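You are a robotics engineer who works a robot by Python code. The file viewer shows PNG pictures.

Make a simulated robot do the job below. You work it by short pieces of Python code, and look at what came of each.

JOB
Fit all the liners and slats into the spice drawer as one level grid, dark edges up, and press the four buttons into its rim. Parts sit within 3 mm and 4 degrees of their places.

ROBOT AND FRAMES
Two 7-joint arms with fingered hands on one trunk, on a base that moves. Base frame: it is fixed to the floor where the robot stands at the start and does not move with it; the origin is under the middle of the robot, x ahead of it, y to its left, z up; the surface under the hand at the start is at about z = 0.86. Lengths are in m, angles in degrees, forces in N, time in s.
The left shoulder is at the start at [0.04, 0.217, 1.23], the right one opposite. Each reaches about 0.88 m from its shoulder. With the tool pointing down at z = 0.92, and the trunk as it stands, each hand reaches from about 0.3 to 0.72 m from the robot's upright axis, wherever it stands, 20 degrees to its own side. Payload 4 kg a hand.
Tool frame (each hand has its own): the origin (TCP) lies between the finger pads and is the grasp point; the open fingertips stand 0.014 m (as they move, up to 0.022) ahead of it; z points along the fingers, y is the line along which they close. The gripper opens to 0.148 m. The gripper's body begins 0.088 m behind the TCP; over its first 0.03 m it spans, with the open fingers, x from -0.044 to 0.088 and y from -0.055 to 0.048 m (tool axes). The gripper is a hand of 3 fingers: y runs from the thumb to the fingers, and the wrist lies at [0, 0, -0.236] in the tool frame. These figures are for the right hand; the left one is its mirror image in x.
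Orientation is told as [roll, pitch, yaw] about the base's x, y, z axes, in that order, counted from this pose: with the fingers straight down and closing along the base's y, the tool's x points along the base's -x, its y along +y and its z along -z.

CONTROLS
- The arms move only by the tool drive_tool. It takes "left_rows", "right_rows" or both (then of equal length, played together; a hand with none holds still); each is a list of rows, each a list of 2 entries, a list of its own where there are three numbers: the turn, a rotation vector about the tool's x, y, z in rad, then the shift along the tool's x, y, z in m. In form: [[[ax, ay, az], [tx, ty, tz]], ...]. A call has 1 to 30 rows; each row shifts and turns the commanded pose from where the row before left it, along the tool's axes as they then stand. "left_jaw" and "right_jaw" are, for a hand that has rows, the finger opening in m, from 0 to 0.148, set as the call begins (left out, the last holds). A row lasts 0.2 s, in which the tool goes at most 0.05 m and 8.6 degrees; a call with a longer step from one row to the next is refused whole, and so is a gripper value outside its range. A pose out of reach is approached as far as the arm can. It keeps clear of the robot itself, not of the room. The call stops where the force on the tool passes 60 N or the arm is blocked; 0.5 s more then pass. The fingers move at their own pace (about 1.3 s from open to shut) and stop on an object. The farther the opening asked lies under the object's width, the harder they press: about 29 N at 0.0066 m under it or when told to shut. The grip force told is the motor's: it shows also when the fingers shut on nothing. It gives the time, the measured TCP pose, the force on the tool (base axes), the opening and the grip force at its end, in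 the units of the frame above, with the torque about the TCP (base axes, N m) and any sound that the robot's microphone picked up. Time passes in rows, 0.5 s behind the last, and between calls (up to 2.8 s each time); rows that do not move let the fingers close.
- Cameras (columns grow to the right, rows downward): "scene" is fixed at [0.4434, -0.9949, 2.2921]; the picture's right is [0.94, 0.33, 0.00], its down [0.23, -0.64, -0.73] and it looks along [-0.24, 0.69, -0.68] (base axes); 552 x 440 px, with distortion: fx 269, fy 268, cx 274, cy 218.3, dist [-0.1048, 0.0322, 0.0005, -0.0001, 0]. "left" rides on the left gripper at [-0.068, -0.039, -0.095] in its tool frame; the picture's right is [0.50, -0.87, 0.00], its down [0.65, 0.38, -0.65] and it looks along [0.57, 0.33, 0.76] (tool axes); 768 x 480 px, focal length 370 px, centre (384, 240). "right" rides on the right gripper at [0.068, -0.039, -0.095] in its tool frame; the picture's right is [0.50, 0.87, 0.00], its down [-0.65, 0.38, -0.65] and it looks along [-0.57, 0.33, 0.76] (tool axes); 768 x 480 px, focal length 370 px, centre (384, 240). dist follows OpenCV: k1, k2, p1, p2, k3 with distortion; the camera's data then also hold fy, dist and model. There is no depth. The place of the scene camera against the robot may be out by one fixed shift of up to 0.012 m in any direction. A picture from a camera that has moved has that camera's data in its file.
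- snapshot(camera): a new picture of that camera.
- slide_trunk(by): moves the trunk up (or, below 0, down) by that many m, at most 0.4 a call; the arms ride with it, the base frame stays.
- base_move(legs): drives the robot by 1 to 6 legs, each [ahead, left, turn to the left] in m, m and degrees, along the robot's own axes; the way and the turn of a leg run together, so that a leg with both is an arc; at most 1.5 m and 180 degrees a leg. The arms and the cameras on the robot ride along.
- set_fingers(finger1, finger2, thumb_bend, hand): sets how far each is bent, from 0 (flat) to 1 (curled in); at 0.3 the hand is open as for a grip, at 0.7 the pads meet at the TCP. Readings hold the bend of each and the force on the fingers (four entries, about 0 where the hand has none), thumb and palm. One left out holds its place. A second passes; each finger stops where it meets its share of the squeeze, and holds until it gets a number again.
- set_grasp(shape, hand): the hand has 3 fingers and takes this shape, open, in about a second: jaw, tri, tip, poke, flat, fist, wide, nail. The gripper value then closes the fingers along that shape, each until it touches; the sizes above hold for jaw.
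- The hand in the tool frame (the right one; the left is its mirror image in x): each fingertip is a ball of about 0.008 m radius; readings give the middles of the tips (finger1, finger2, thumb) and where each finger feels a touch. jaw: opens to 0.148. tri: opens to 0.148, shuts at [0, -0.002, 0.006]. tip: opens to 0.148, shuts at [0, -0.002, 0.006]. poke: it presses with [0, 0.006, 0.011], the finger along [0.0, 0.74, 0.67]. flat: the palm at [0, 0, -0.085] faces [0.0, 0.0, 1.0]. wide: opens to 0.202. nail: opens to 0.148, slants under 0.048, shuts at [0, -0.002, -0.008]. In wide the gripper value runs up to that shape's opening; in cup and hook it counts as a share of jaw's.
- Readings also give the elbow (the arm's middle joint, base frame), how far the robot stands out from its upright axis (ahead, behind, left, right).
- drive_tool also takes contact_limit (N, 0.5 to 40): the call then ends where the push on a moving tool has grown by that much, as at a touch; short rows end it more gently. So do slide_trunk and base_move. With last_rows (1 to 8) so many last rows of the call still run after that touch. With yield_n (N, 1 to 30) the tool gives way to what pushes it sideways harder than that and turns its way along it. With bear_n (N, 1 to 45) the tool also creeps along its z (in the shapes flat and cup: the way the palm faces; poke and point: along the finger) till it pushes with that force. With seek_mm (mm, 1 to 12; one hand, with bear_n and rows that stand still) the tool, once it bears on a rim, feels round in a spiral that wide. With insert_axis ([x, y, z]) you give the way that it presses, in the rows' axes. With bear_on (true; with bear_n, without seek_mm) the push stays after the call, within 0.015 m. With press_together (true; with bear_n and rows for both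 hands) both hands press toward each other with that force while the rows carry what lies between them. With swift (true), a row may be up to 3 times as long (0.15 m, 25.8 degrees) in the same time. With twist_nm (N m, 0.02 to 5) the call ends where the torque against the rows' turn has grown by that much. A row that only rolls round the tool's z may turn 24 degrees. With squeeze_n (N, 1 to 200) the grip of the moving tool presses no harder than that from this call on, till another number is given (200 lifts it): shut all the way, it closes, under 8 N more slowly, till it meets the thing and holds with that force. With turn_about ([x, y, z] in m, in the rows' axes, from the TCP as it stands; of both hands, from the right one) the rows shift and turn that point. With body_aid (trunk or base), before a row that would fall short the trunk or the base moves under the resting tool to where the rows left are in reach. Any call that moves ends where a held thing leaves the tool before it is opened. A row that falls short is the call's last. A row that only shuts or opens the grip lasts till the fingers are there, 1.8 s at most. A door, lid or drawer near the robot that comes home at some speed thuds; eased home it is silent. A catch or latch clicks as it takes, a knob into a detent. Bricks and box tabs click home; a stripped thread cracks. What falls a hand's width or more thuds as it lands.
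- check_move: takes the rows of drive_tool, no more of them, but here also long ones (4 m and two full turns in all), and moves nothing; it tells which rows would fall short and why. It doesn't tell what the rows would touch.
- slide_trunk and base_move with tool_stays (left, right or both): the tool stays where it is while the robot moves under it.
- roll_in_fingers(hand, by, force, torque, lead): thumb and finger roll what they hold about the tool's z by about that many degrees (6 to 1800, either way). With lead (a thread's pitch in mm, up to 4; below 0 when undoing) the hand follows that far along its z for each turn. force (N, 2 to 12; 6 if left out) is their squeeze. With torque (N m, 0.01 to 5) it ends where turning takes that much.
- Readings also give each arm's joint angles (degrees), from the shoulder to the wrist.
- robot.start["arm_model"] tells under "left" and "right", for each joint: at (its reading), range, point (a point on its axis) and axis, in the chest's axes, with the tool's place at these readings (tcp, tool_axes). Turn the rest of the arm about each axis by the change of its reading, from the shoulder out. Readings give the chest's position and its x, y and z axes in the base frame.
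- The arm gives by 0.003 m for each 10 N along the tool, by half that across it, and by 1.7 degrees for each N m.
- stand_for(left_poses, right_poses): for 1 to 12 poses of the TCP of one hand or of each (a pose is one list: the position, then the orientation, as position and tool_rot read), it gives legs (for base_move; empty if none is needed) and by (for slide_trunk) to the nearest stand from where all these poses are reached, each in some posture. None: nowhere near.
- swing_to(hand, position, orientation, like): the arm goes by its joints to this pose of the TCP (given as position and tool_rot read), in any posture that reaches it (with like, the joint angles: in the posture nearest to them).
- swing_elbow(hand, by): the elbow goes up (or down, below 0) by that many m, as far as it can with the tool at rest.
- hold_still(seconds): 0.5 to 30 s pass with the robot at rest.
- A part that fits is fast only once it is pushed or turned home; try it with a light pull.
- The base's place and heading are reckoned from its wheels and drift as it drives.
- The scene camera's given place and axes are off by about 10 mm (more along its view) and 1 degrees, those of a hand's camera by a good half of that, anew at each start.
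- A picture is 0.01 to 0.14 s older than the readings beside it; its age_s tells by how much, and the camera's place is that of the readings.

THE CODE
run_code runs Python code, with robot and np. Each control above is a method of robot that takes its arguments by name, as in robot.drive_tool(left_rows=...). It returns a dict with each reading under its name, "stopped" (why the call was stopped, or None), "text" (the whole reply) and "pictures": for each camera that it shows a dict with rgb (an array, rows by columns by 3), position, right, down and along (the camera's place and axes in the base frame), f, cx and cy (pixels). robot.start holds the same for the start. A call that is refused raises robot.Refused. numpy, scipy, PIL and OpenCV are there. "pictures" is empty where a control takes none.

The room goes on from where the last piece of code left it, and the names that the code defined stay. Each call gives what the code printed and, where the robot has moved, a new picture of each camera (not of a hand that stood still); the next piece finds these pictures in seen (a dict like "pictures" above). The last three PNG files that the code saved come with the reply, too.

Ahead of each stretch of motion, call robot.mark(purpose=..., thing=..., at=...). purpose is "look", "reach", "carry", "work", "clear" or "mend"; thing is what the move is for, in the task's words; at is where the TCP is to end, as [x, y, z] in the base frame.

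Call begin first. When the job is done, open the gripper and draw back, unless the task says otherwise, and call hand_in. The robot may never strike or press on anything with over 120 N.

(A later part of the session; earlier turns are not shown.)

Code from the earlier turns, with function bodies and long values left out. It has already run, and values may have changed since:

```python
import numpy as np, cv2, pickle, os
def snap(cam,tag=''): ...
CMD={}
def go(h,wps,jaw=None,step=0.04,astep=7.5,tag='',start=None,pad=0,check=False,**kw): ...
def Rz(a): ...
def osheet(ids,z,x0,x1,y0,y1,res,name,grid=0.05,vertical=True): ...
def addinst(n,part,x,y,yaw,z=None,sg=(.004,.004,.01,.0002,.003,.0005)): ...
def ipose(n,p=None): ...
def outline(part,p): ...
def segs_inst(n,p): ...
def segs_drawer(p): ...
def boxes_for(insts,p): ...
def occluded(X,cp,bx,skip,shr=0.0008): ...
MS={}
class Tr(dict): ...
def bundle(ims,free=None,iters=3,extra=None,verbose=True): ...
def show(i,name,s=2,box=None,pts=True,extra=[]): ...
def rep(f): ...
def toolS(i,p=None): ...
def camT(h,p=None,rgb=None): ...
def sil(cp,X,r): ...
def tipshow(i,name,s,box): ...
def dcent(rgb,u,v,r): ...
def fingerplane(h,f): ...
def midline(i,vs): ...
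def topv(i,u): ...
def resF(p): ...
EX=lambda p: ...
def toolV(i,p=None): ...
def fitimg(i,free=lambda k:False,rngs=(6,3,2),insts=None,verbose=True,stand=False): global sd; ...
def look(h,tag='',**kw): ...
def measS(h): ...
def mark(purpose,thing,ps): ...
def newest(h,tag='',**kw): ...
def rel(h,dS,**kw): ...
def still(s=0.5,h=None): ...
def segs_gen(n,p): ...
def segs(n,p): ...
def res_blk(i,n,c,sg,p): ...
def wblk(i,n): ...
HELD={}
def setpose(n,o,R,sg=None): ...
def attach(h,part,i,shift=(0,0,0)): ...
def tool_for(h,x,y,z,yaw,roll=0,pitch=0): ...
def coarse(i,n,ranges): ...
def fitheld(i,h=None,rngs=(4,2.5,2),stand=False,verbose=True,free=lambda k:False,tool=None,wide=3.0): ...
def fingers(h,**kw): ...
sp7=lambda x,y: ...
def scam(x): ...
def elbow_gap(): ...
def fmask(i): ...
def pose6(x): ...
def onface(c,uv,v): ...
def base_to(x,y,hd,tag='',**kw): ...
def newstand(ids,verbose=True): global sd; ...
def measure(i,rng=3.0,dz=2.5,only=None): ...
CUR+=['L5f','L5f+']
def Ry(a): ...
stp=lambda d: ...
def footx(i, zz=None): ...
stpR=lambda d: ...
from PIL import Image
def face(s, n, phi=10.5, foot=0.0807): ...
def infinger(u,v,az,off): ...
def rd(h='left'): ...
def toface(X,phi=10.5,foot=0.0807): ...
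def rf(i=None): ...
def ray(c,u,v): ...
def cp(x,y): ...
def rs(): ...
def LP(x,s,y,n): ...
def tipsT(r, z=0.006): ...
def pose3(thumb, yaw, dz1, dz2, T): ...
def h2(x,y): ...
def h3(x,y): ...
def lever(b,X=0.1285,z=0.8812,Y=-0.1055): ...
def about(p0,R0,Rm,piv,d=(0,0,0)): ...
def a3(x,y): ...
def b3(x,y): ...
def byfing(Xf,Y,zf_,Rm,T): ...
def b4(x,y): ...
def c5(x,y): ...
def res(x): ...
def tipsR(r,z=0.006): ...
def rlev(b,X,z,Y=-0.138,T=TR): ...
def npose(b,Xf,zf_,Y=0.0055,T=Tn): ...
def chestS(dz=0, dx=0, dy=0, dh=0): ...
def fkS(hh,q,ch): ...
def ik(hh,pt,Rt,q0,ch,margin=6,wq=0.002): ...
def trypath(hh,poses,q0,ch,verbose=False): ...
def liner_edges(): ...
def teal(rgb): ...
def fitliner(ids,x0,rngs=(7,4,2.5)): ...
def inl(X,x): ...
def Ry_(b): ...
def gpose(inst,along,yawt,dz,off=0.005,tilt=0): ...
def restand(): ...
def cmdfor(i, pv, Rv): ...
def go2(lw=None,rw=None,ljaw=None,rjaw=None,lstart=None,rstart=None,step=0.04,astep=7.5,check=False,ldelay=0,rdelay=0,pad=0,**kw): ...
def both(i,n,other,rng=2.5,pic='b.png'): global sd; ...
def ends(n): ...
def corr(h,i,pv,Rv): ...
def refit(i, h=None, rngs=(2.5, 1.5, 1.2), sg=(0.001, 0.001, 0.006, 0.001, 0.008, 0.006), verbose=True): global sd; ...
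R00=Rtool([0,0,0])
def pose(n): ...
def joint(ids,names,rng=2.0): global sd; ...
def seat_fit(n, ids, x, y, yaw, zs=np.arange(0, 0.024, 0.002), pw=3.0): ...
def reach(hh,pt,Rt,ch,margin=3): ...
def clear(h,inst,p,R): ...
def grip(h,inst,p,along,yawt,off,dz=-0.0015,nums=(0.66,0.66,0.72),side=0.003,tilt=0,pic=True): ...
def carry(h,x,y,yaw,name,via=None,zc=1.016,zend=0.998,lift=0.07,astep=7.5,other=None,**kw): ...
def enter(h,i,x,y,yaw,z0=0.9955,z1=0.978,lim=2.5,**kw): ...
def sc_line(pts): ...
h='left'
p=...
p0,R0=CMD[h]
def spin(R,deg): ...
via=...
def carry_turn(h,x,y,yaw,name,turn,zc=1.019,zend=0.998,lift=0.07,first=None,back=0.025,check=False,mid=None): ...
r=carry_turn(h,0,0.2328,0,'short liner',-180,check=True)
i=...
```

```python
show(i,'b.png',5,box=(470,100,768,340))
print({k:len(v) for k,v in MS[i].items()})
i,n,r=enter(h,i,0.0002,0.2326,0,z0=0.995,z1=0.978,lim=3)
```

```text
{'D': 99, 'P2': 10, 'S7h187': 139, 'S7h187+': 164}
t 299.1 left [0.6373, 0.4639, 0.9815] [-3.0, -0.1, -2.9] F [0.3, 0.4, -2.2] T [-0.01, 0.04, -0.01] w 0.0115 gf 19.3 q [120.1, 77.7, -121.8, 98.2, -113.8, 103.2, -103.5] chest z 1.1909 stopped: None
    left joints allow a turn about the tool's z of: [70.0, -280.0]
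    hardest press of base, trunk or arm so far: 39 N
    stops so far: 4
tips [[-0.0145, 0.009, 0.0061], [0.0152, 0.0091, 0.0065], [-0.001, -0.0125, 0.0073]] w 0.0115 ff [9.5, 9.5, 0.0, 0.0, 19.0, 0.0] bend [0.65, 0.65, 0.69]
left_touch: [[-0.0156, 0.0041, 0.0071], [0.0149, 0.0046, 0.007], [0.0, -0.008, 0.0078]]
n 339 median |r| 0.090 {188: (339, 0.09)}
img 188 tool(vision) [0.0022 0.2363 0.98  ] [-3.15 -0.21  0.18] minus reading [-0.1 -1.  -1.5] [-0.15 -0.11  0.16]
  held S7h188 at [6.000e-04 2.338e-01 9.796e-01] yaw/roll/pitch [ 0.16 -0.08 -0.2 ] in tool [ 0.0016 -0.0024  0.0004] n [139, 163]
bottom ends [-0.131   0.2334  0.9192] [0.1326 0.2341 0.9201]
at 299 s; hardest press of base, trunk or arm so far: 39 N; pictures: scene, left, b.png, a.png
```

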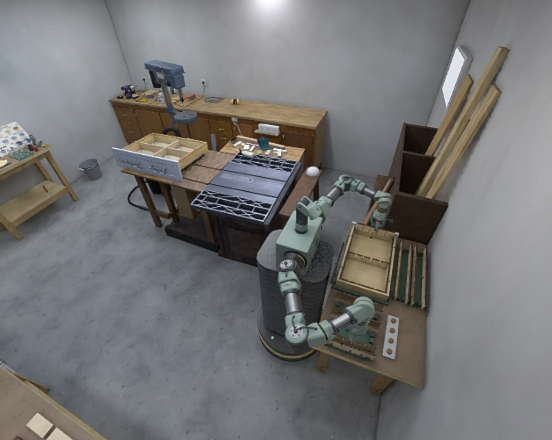

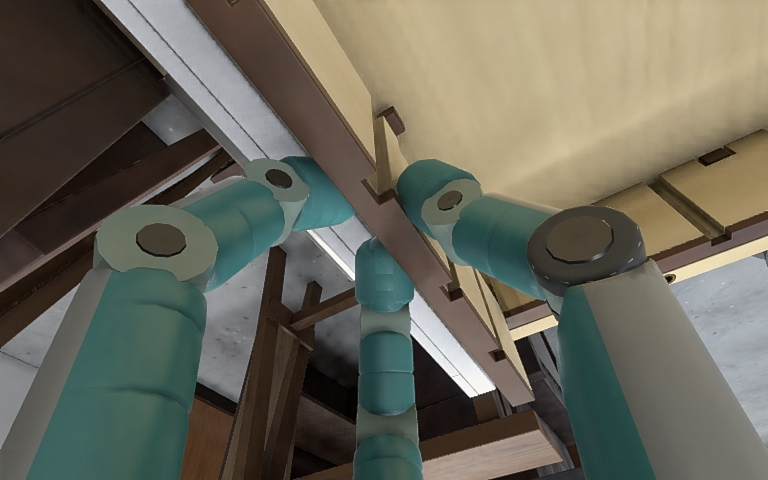

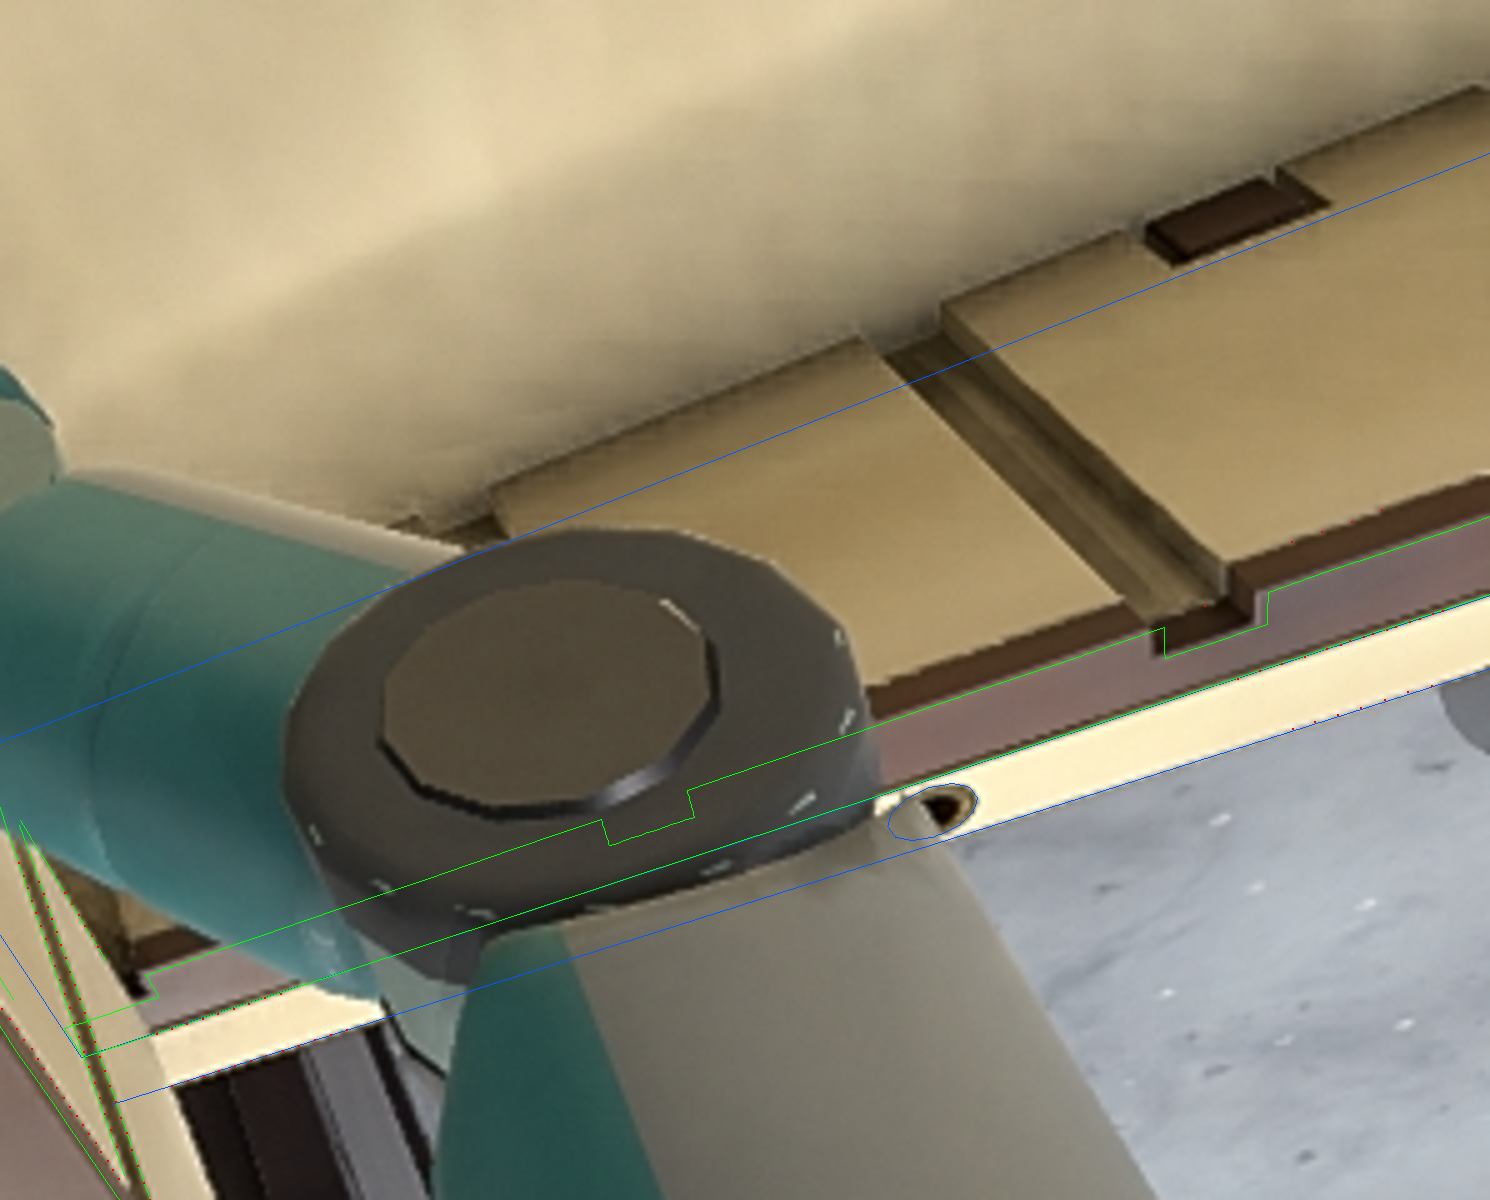

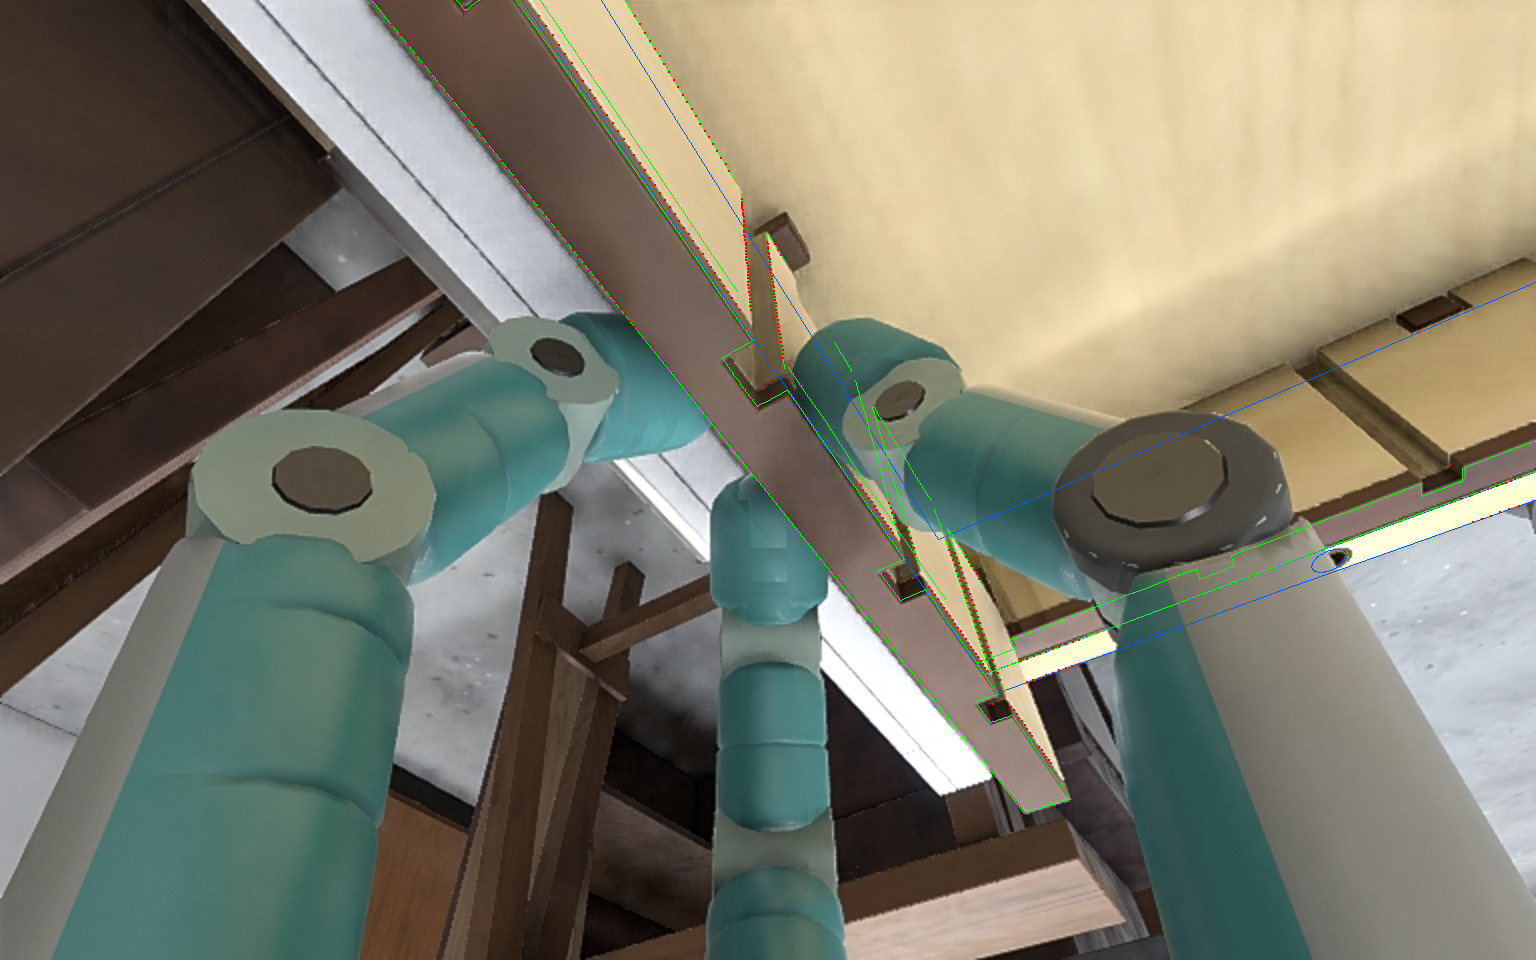

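```python
pa,Ra=corr(h,i,*tool_for(h,0.0002,0.2330,0.9665,0.05))
r=go(h,[(pa,Ra,0.004)],start=CMD[h],contact_limit=5); rd(h)
if not r['stopped']:
    p0,R0=CMD[h]
    mark('clear','short liner',p0+[0,-0.005,0.02])
    r=go(h,[(p0,R0),(p0+[0,0,0.0005],R0),(p0+[0,0,0.002],R0),(p0+[0,-0.004,0.012],R00,0.012)],start=CMD[h],jaw=0.036); HELD[h]=None
    addinst('Q7','S7',0,0.233,0,z=0.9312); CUR.append('Q7')
    e=snap(h); i=e['id']; fitimg(i,insts=[c for c in CUR if c!='Q7'])
    seat_fit('Q7',[i],0,0.233,0,zs=np.arange(0,0.024,0.002),pw=3.5); show(i,'a.png',2)
```

```text
t 300.7 left [0.6365, 0.4622, 0.9693] [-3.0, 0.0, -2.9] F [-3.0, -2.2, -3.8] T [0.0, -0.01, 0.05] w 0.0123 gf 15.7 q [118.2, 77.7, -121.6, 98.6, -113.4, 101.1, -102.2] chest z 1.1909 stopped: stopped in row 4 (left hand): the force on the tool changed by as much as was asked; the commanded pose now lies on the row's line, as far along as the tool got
    left joints allow a turn about the tool's z of: [70.0, -280.0]
    hardest press of base, trunk or arm so far: 39 N
    stops so far: 4
    stopped in row 4 (left hand): the force on the tool changed by as much as was asked; the commanded pose now lies on the row's line, as far along as the tool got
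tips [[-0.0147, 0.0134, 0.0071], [0.0157, 0.0132, 0.007], [0.0004, -0.0092, 0.0061]] w 0.0123 ff [7.4, 7.5, 0.1, 0.1, 16.9, 0.1] bend [0.63, 0.63, 0.7]
left_touch: [[-0.015, 0.0077, 0.0072], [0.016, 0.0074, 0.0067], [0.0005, -0.0051, 0.0072]]
at 301 s; hardest press of base, trunk or arm so far: 39 N; pictures: scene, left
```

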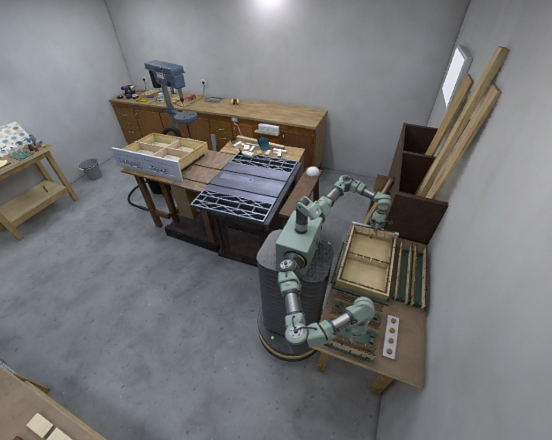

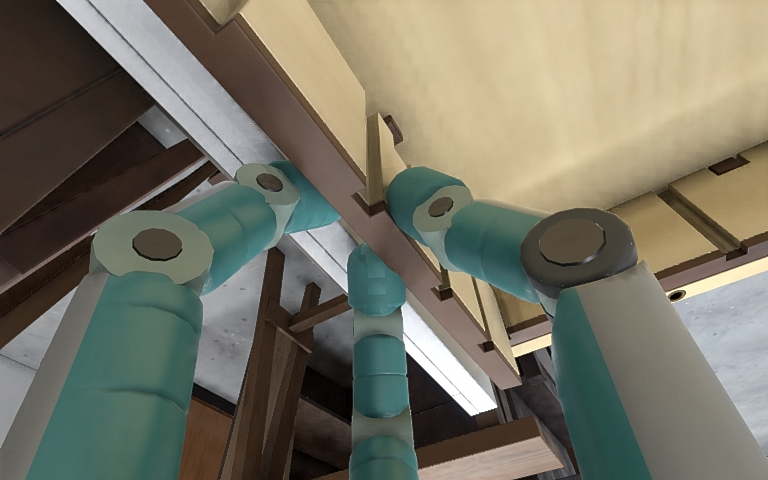

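```python
e=snap(h); i=e['id']
part,d_,Q_=HELD[h]; HELD[h]=(part,d_+[0,0.0035,0],Q_)
n=fitheld(i); ends(n); show(i,'a.png',2); CMD[h]=toolV(i)
```

```text
coarse 0.39 (array([ 0.75, -3.  ]), 0.0005) 0.49 [-0.2 -0.6] [ 0.0004 -0.001  -0.002 ]
n 339 median |r| 0.132 {189: (339, 0.13)}
img 189 tool(vision) [1.000e-04 2.342e-01 9.677e-01] [-3.08 -0.11  0.12] minus reading [-1.5 -1.4 -1.6] [-0.08 -0.11  0.09]
  held S7h189 at [-0.0033  0.2359  0.9673] yaw/roll/pitch [ 0.19 -3.3  -4.6 ] sd [0.4, 0.23, 0.31, 0.08, 0.1, 0.12] in tool [0.0033 0.0017 0.0003] n [158, 139]
bottom ends [-0.1298  0.2317  0.897 ] [0.133  0.2332 0.9181]
at 301 s; hardest press of base, trunk or arm so far: 39 N; pictures: a.png
```

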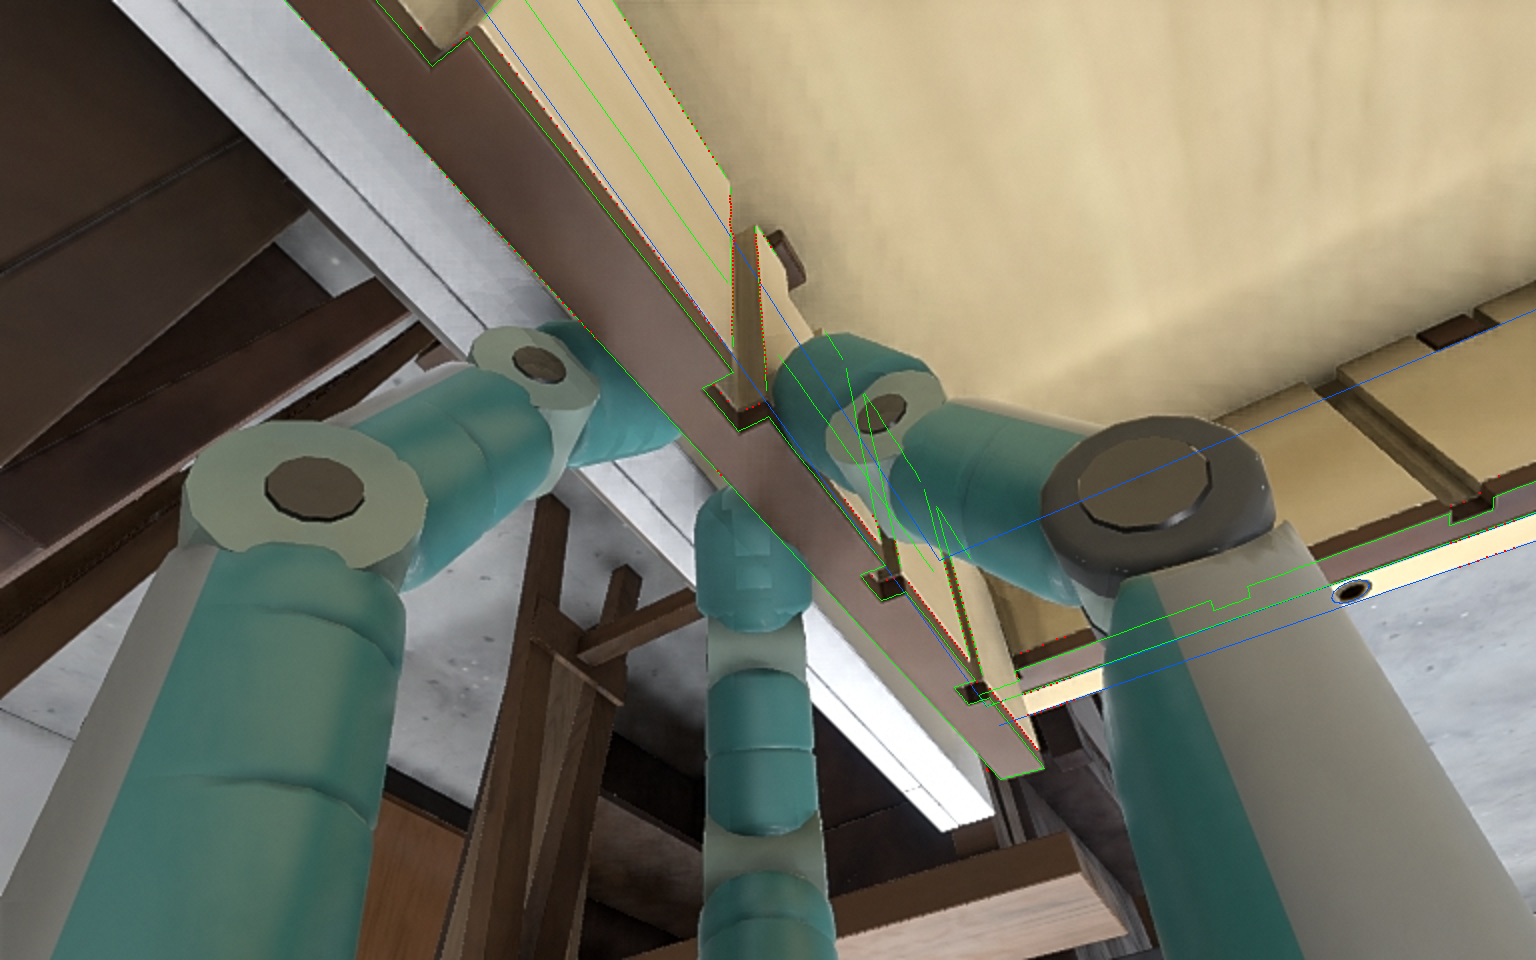

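```python
mark('mend','short liner',[0.002,0.231,0.967])
pa,Ra=corr(h,i,*tool_for(h,-0.0025,0.2328,0.9673,0.05,roll=0,pitch=-4.2))
pb,Rb=corr(h,i,*tool_for(h,0.0,0.2328,0.967,0.05,roll=0,pitch=0.3))
r=go(h,[(pa,Ra,0.0015),(pb,Rb,0.002)],start=CMD[h],astep=1.2,contact_limit=9); rd(h)
e=snap(h); i=e['id']; n=fitheld(i,wide=4); ends(n); show(i,'a.png',2)
```

```text
t 302.7 left [0.6402, 0.4602, 0.971] [0.2, 4.8, -2.9] F [-5.7, 3.9, 1.7] T [-0.03, 0.06, -0.02] w 0.0131 gf 9.1 q [117.4, 72.6, -123.1, 95.6, -114.5, 105.2, -103.0] chest z 1.1911 stopped: None
    left joints allow a turn about the tool's z of: [70.0, -280.0]
    hardest press of base, trunk or arm so far: 39 N
    stops so far: 4
tips [[-0.0146, 0.0099, 0.0054], [0.0163, 0.0101, 0.0078], [-0.0006, -0.0137, 0.0073]] w 0.0131 ff [5.3, 5.8, 0.0, 0.0, 6.6, 0.0] bend [0.65, 0.63, 0.69]
left_touch: [[-0.0147, 0.0049, 0.0055], [0.0175, 0.0039, 0.0065], [0.0002, -0.0081, 0.0061]]
  coarse 0.35 (array([ 1.25, -2.8 ]), -0.001) 0.38 [-0.2  0.6] [-0.0004 -0.002  -0.002 ]
n 370 median |r| 0.118 {190: (370, 0.12)}
img 190 tool(vision) [0.0047 0.2339 0.9702] [ 0.1   4.76 -0.03] minus reading [-0.7  0.1 -0.8] [-0.1  -0.04 -0.05]
  held S7h190 at [-0.002   0.2328  0.9702] yaw/roll/pitch [ 0.06  3.23 -3.8 ] sd [0.58, 0.18, 0.4, 0.08, 0.09, 0.11] in tool [ 0.0067 -0.0011  0.0005] n [132, 148]
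bottom ends [-0.1296  0.2363  0.9017] [0.1335 0.2361 0.9192]
at 303 s; hardest press of base, trunk or arm so far: 39 N; pictures: scene, left, a.png
```

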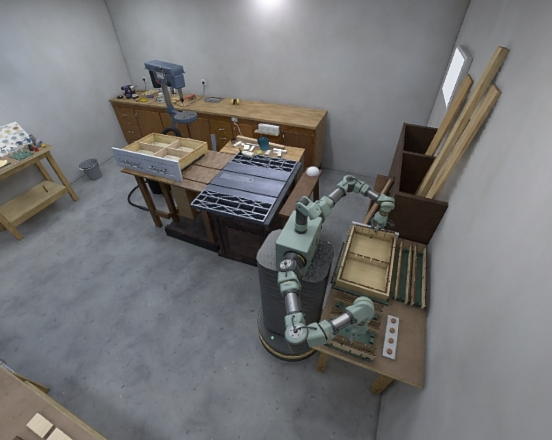

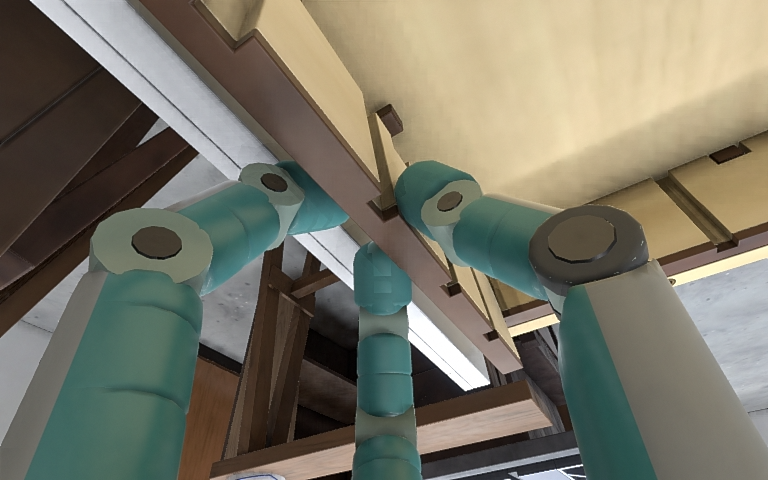

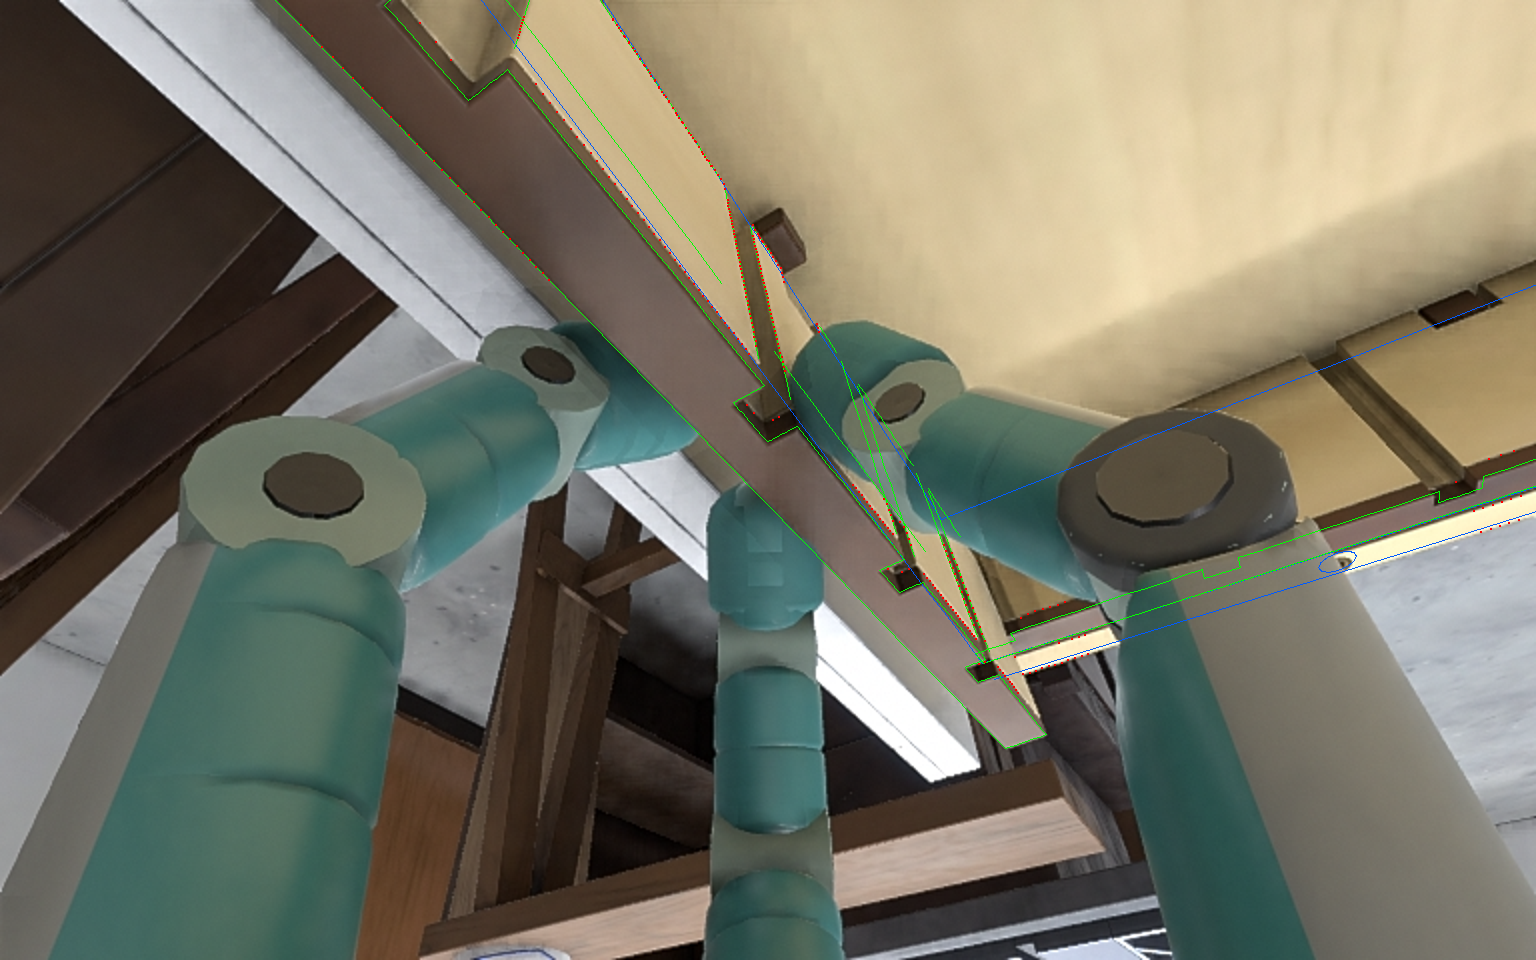

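```python
CMD[h]=toolV(i); p0,R0=CMD[h]
mark('mend','short liner',[0.10,0.222,1.003])
wps=[(p0+[-0.002,0.001,0],R0),(p0+[-0.003,0.001,0.001],R0),(p0+[-0.003,0.001,0.006],R0),(p0+[-0.002,-0.002,0.03],R00,0.013),(np.array([0.10,0.222,1.005]),R00,0.035)]
r=go(h,wps,start=CMD[h],jaw=0.032); HELD[h]=None; rd(h); print(elbow_gap())
e=snap(h); i=e['id']; fitimg(i)
Image.fromarray(e['rgb']).resize((1536,960),Image.BICUBIC).save('b.png'); show(i,'a.png',2)
```

```text
t 305.0 left [0.7333, 0.4452, 1.0017] [0.3, 0.1, -3.1] F [-0.3, -0.5, 0.6] T [0.02, 0.01, 0.02] w 0.0315 gf 0.1 q [113.3, 60.6, -118.2, 78.7, -109.8, 102.3, -107.0] chest z 1.192 stopped: None
    left joints allow a turn about the tool's z of: [60.0, -300.0]
    hardest press of base, trunk or arm so far: 39 N
    stops so far: 4
tips [[-0.021, 0.012, 0.0064], [0.0207, 0.0119, 0.0058], [0.0002, -0.0238, 0.0054]] w 0.0315 ff [0.0, 0.0, 0.1, 0.0, 0.0, 0.1] bend [0.62, 0.61, 0.62]
0.248
n 148 median |r| 0.392 {191: (148, 0.39)}
img 191 tool(vision) [0.0996 0.2227 1.0022] [ 0.39  0.16 -0.11] minus reading [ 0.4 -0.9  0.5] [0.09 0.06 0.06]
at 305 s; hardest press of base, trunk or arm so far: 39 N; pictures: scene, left, b.png, a.png
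```

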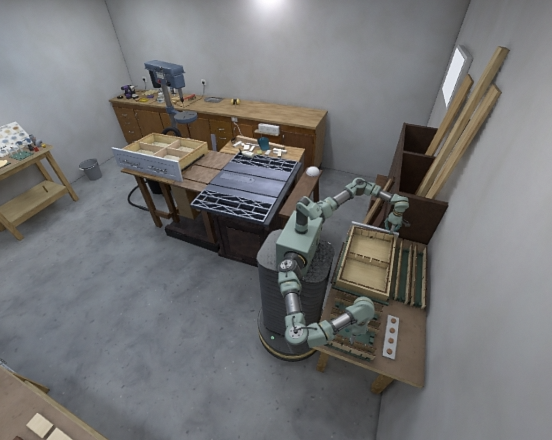

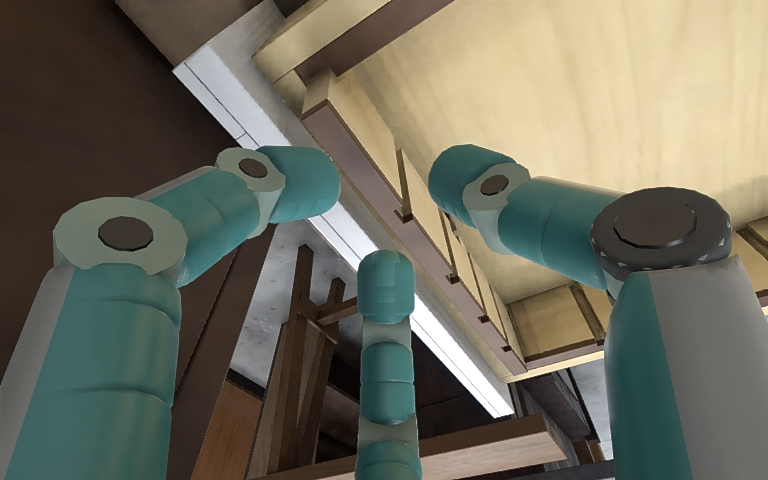

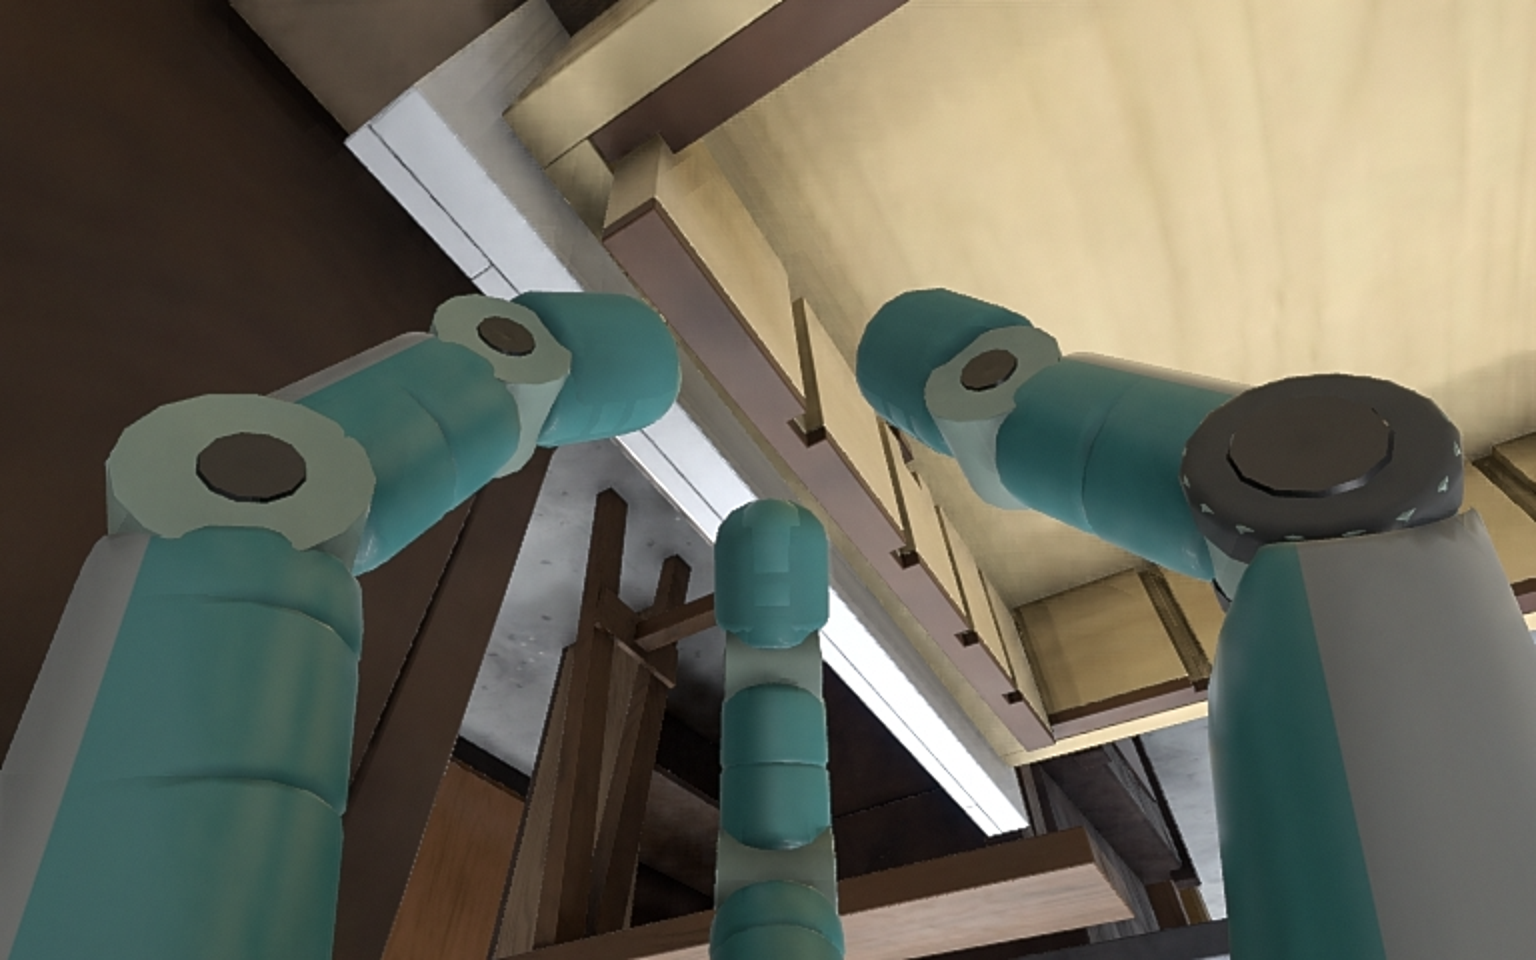

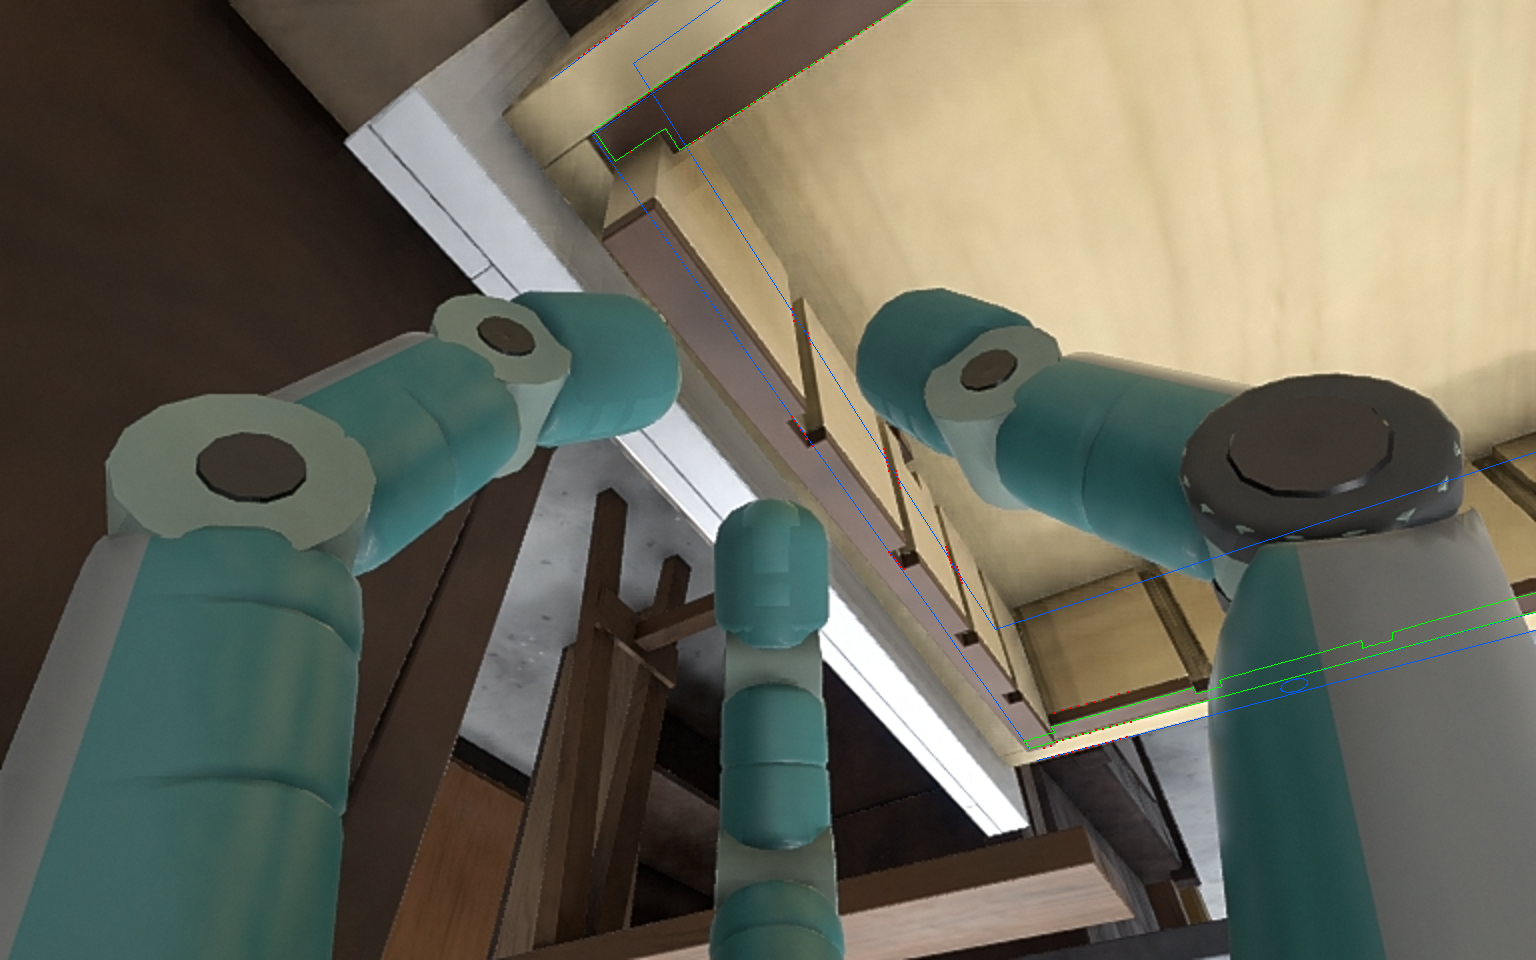

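```python
addinst('Q7','S7',0,0.233,0,z=0.9312); CUR.append('Q7')
seat_fit('Q7',[i],-0.001,0.233,0,zs=np.arange(0,0.034,0.002),pw=5.5); show(i,'a.png',2); print(toolV(i)[0],CMD[h][0])
```

```text
Q7 [-0.001   0.2331  0.953 ] yaw/roll/pitch [ 0.19 -0.06 -4.82]
  end heights over flush mm [10.8 32.9] coarse 0.01 0.032
[0.09957351 0.22310143 1.00223454] [0.1   0.222 1.005]
at 305 s; hardest press of base, trunk or arm so far: 39 N; pictures: a.png
```

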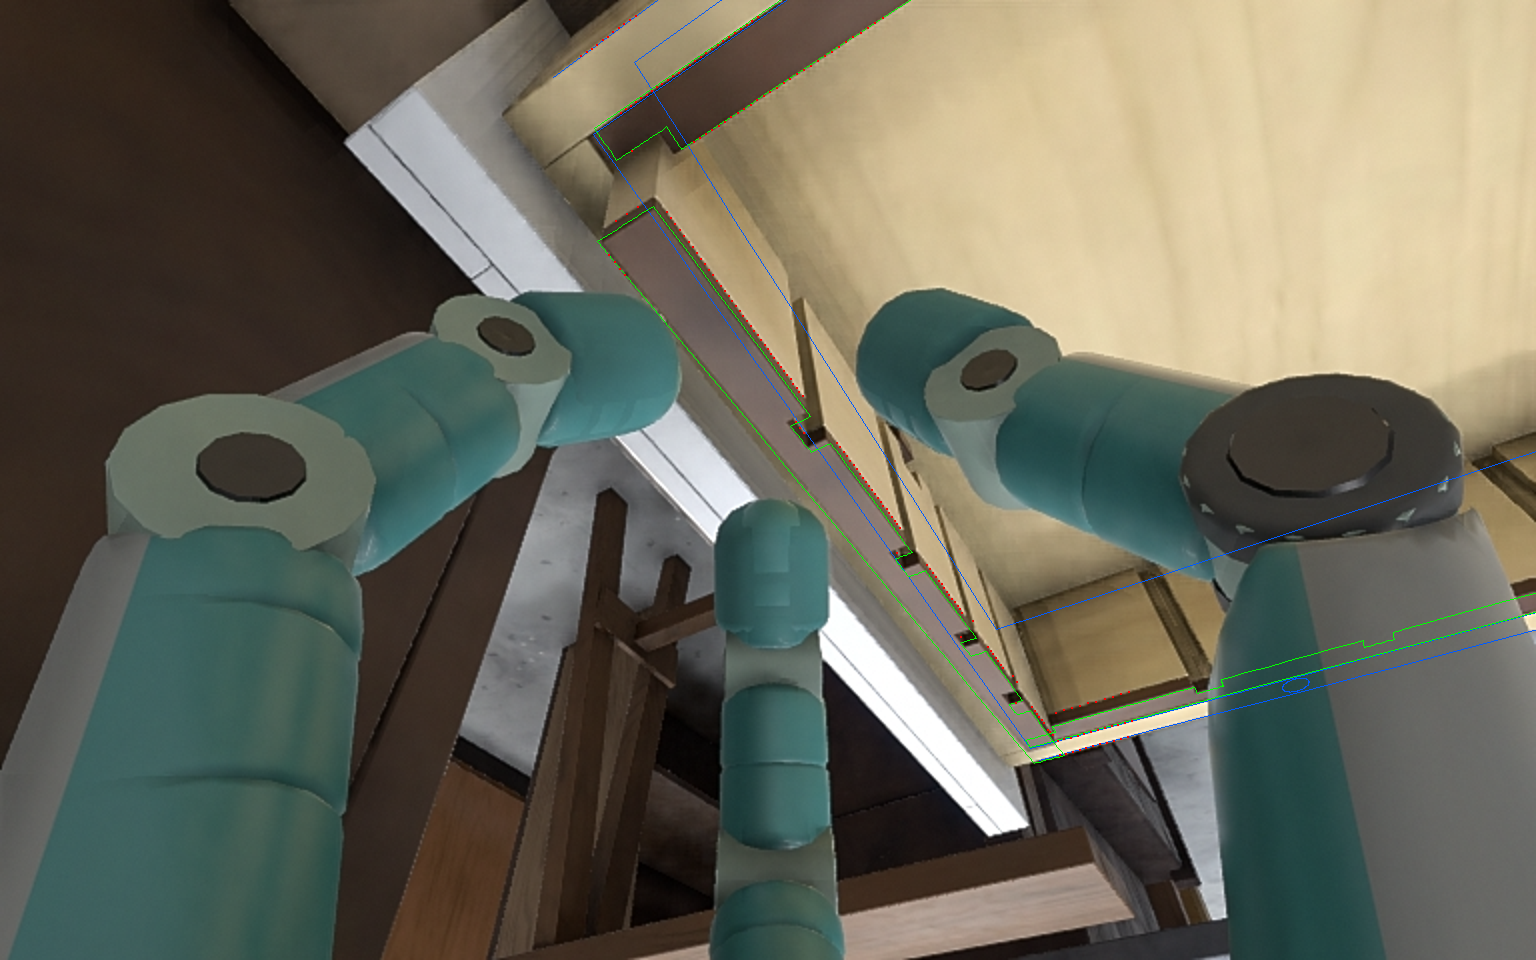

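```python
d=CMD[h][0]-toolV(i)[0]
mark('work','short liner',[0.098,0.2228,0.946])
r=go(h,[(np.array([0.098,0.2226,0.982])+d,R00,0.012)],start=CMD[h],jaw=0.025)
r=go(h,[(np.array([0.098,0.2226,0.9455])+d,R00,0.004)],start=CMD[h],contact_limit=10); rd(h)
e=snap(h); i=e['id']; fitimg(i,insts=[c for c in CUR if c!='Q7'])
seat_fit('Q7',[i],0.0,0.233,0,zs=np.arange(0,0.03,0.002),pw=6.5); show(i,'a.png',2)
```

```text
t 306.6 left [0.7316, 0.443, 0.9829] [0.3, 0.0, -3.1] F [-0.4, 0.3, 0.0] T [-0.01, 0.0, 0.0] w 0.0235 gf 0.1 q [110.7, 61.1, -117.5, 79.8, -109.7, 99.5, -104.9] chest z 1.192 stopped: None
    left joints allow a turn about the tool's z of: [60.0, -300.0]
    hardest press of base, trunk or arm so far: 39 N
    stops so far: 4
t 309.1 left [0.7331, 0.4429, 0.948] [0.3, 0.0, -3.1] F [-0.5, 0.5, -0.1] T [0.01, -0.04, -0.04] w 0.0235 gf 0.0 q [105.9, 61.1, -116.5, 79.6, -109.1, 94.7, -102.5] chest z 1.192 stopped: None
    left joints allow a turn about the tool's z of: [70.0, -280.0]
    hardest press of base, trunk or arm so far: 39 N
    stops so far: 4
tips [[-0.0183, 0.0097, 0.0055], [0.0174, 0.0099, 0.0062], [-0.0002, -0.0201, 0.0062]] w 0.0235 ff [0.0, 0.0, 0.0, 0.0, 0.1, 0.0] bend [0.63, 0.63, 0.64]
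n 292 median |r| 0.331 {192: (292, 0.33)}
img 192 tool(vision) [0.1001 0.2198 0.9477] [ 0.51  0.25 -0.11] minus reading [ 1.  -1.4 -0.3] [0.21 0.25 0.06]
Q7 [0.     0.2329 0.9324] yaw/roll/pitch [-0.03  0.02  0.46]
  end heights over flush mm [2.2 0.1] coarse 0.002 0.0
at 309 s; hardest press of base, trunk or arm so far: 39 N; pictures: scene, left, a.png
```

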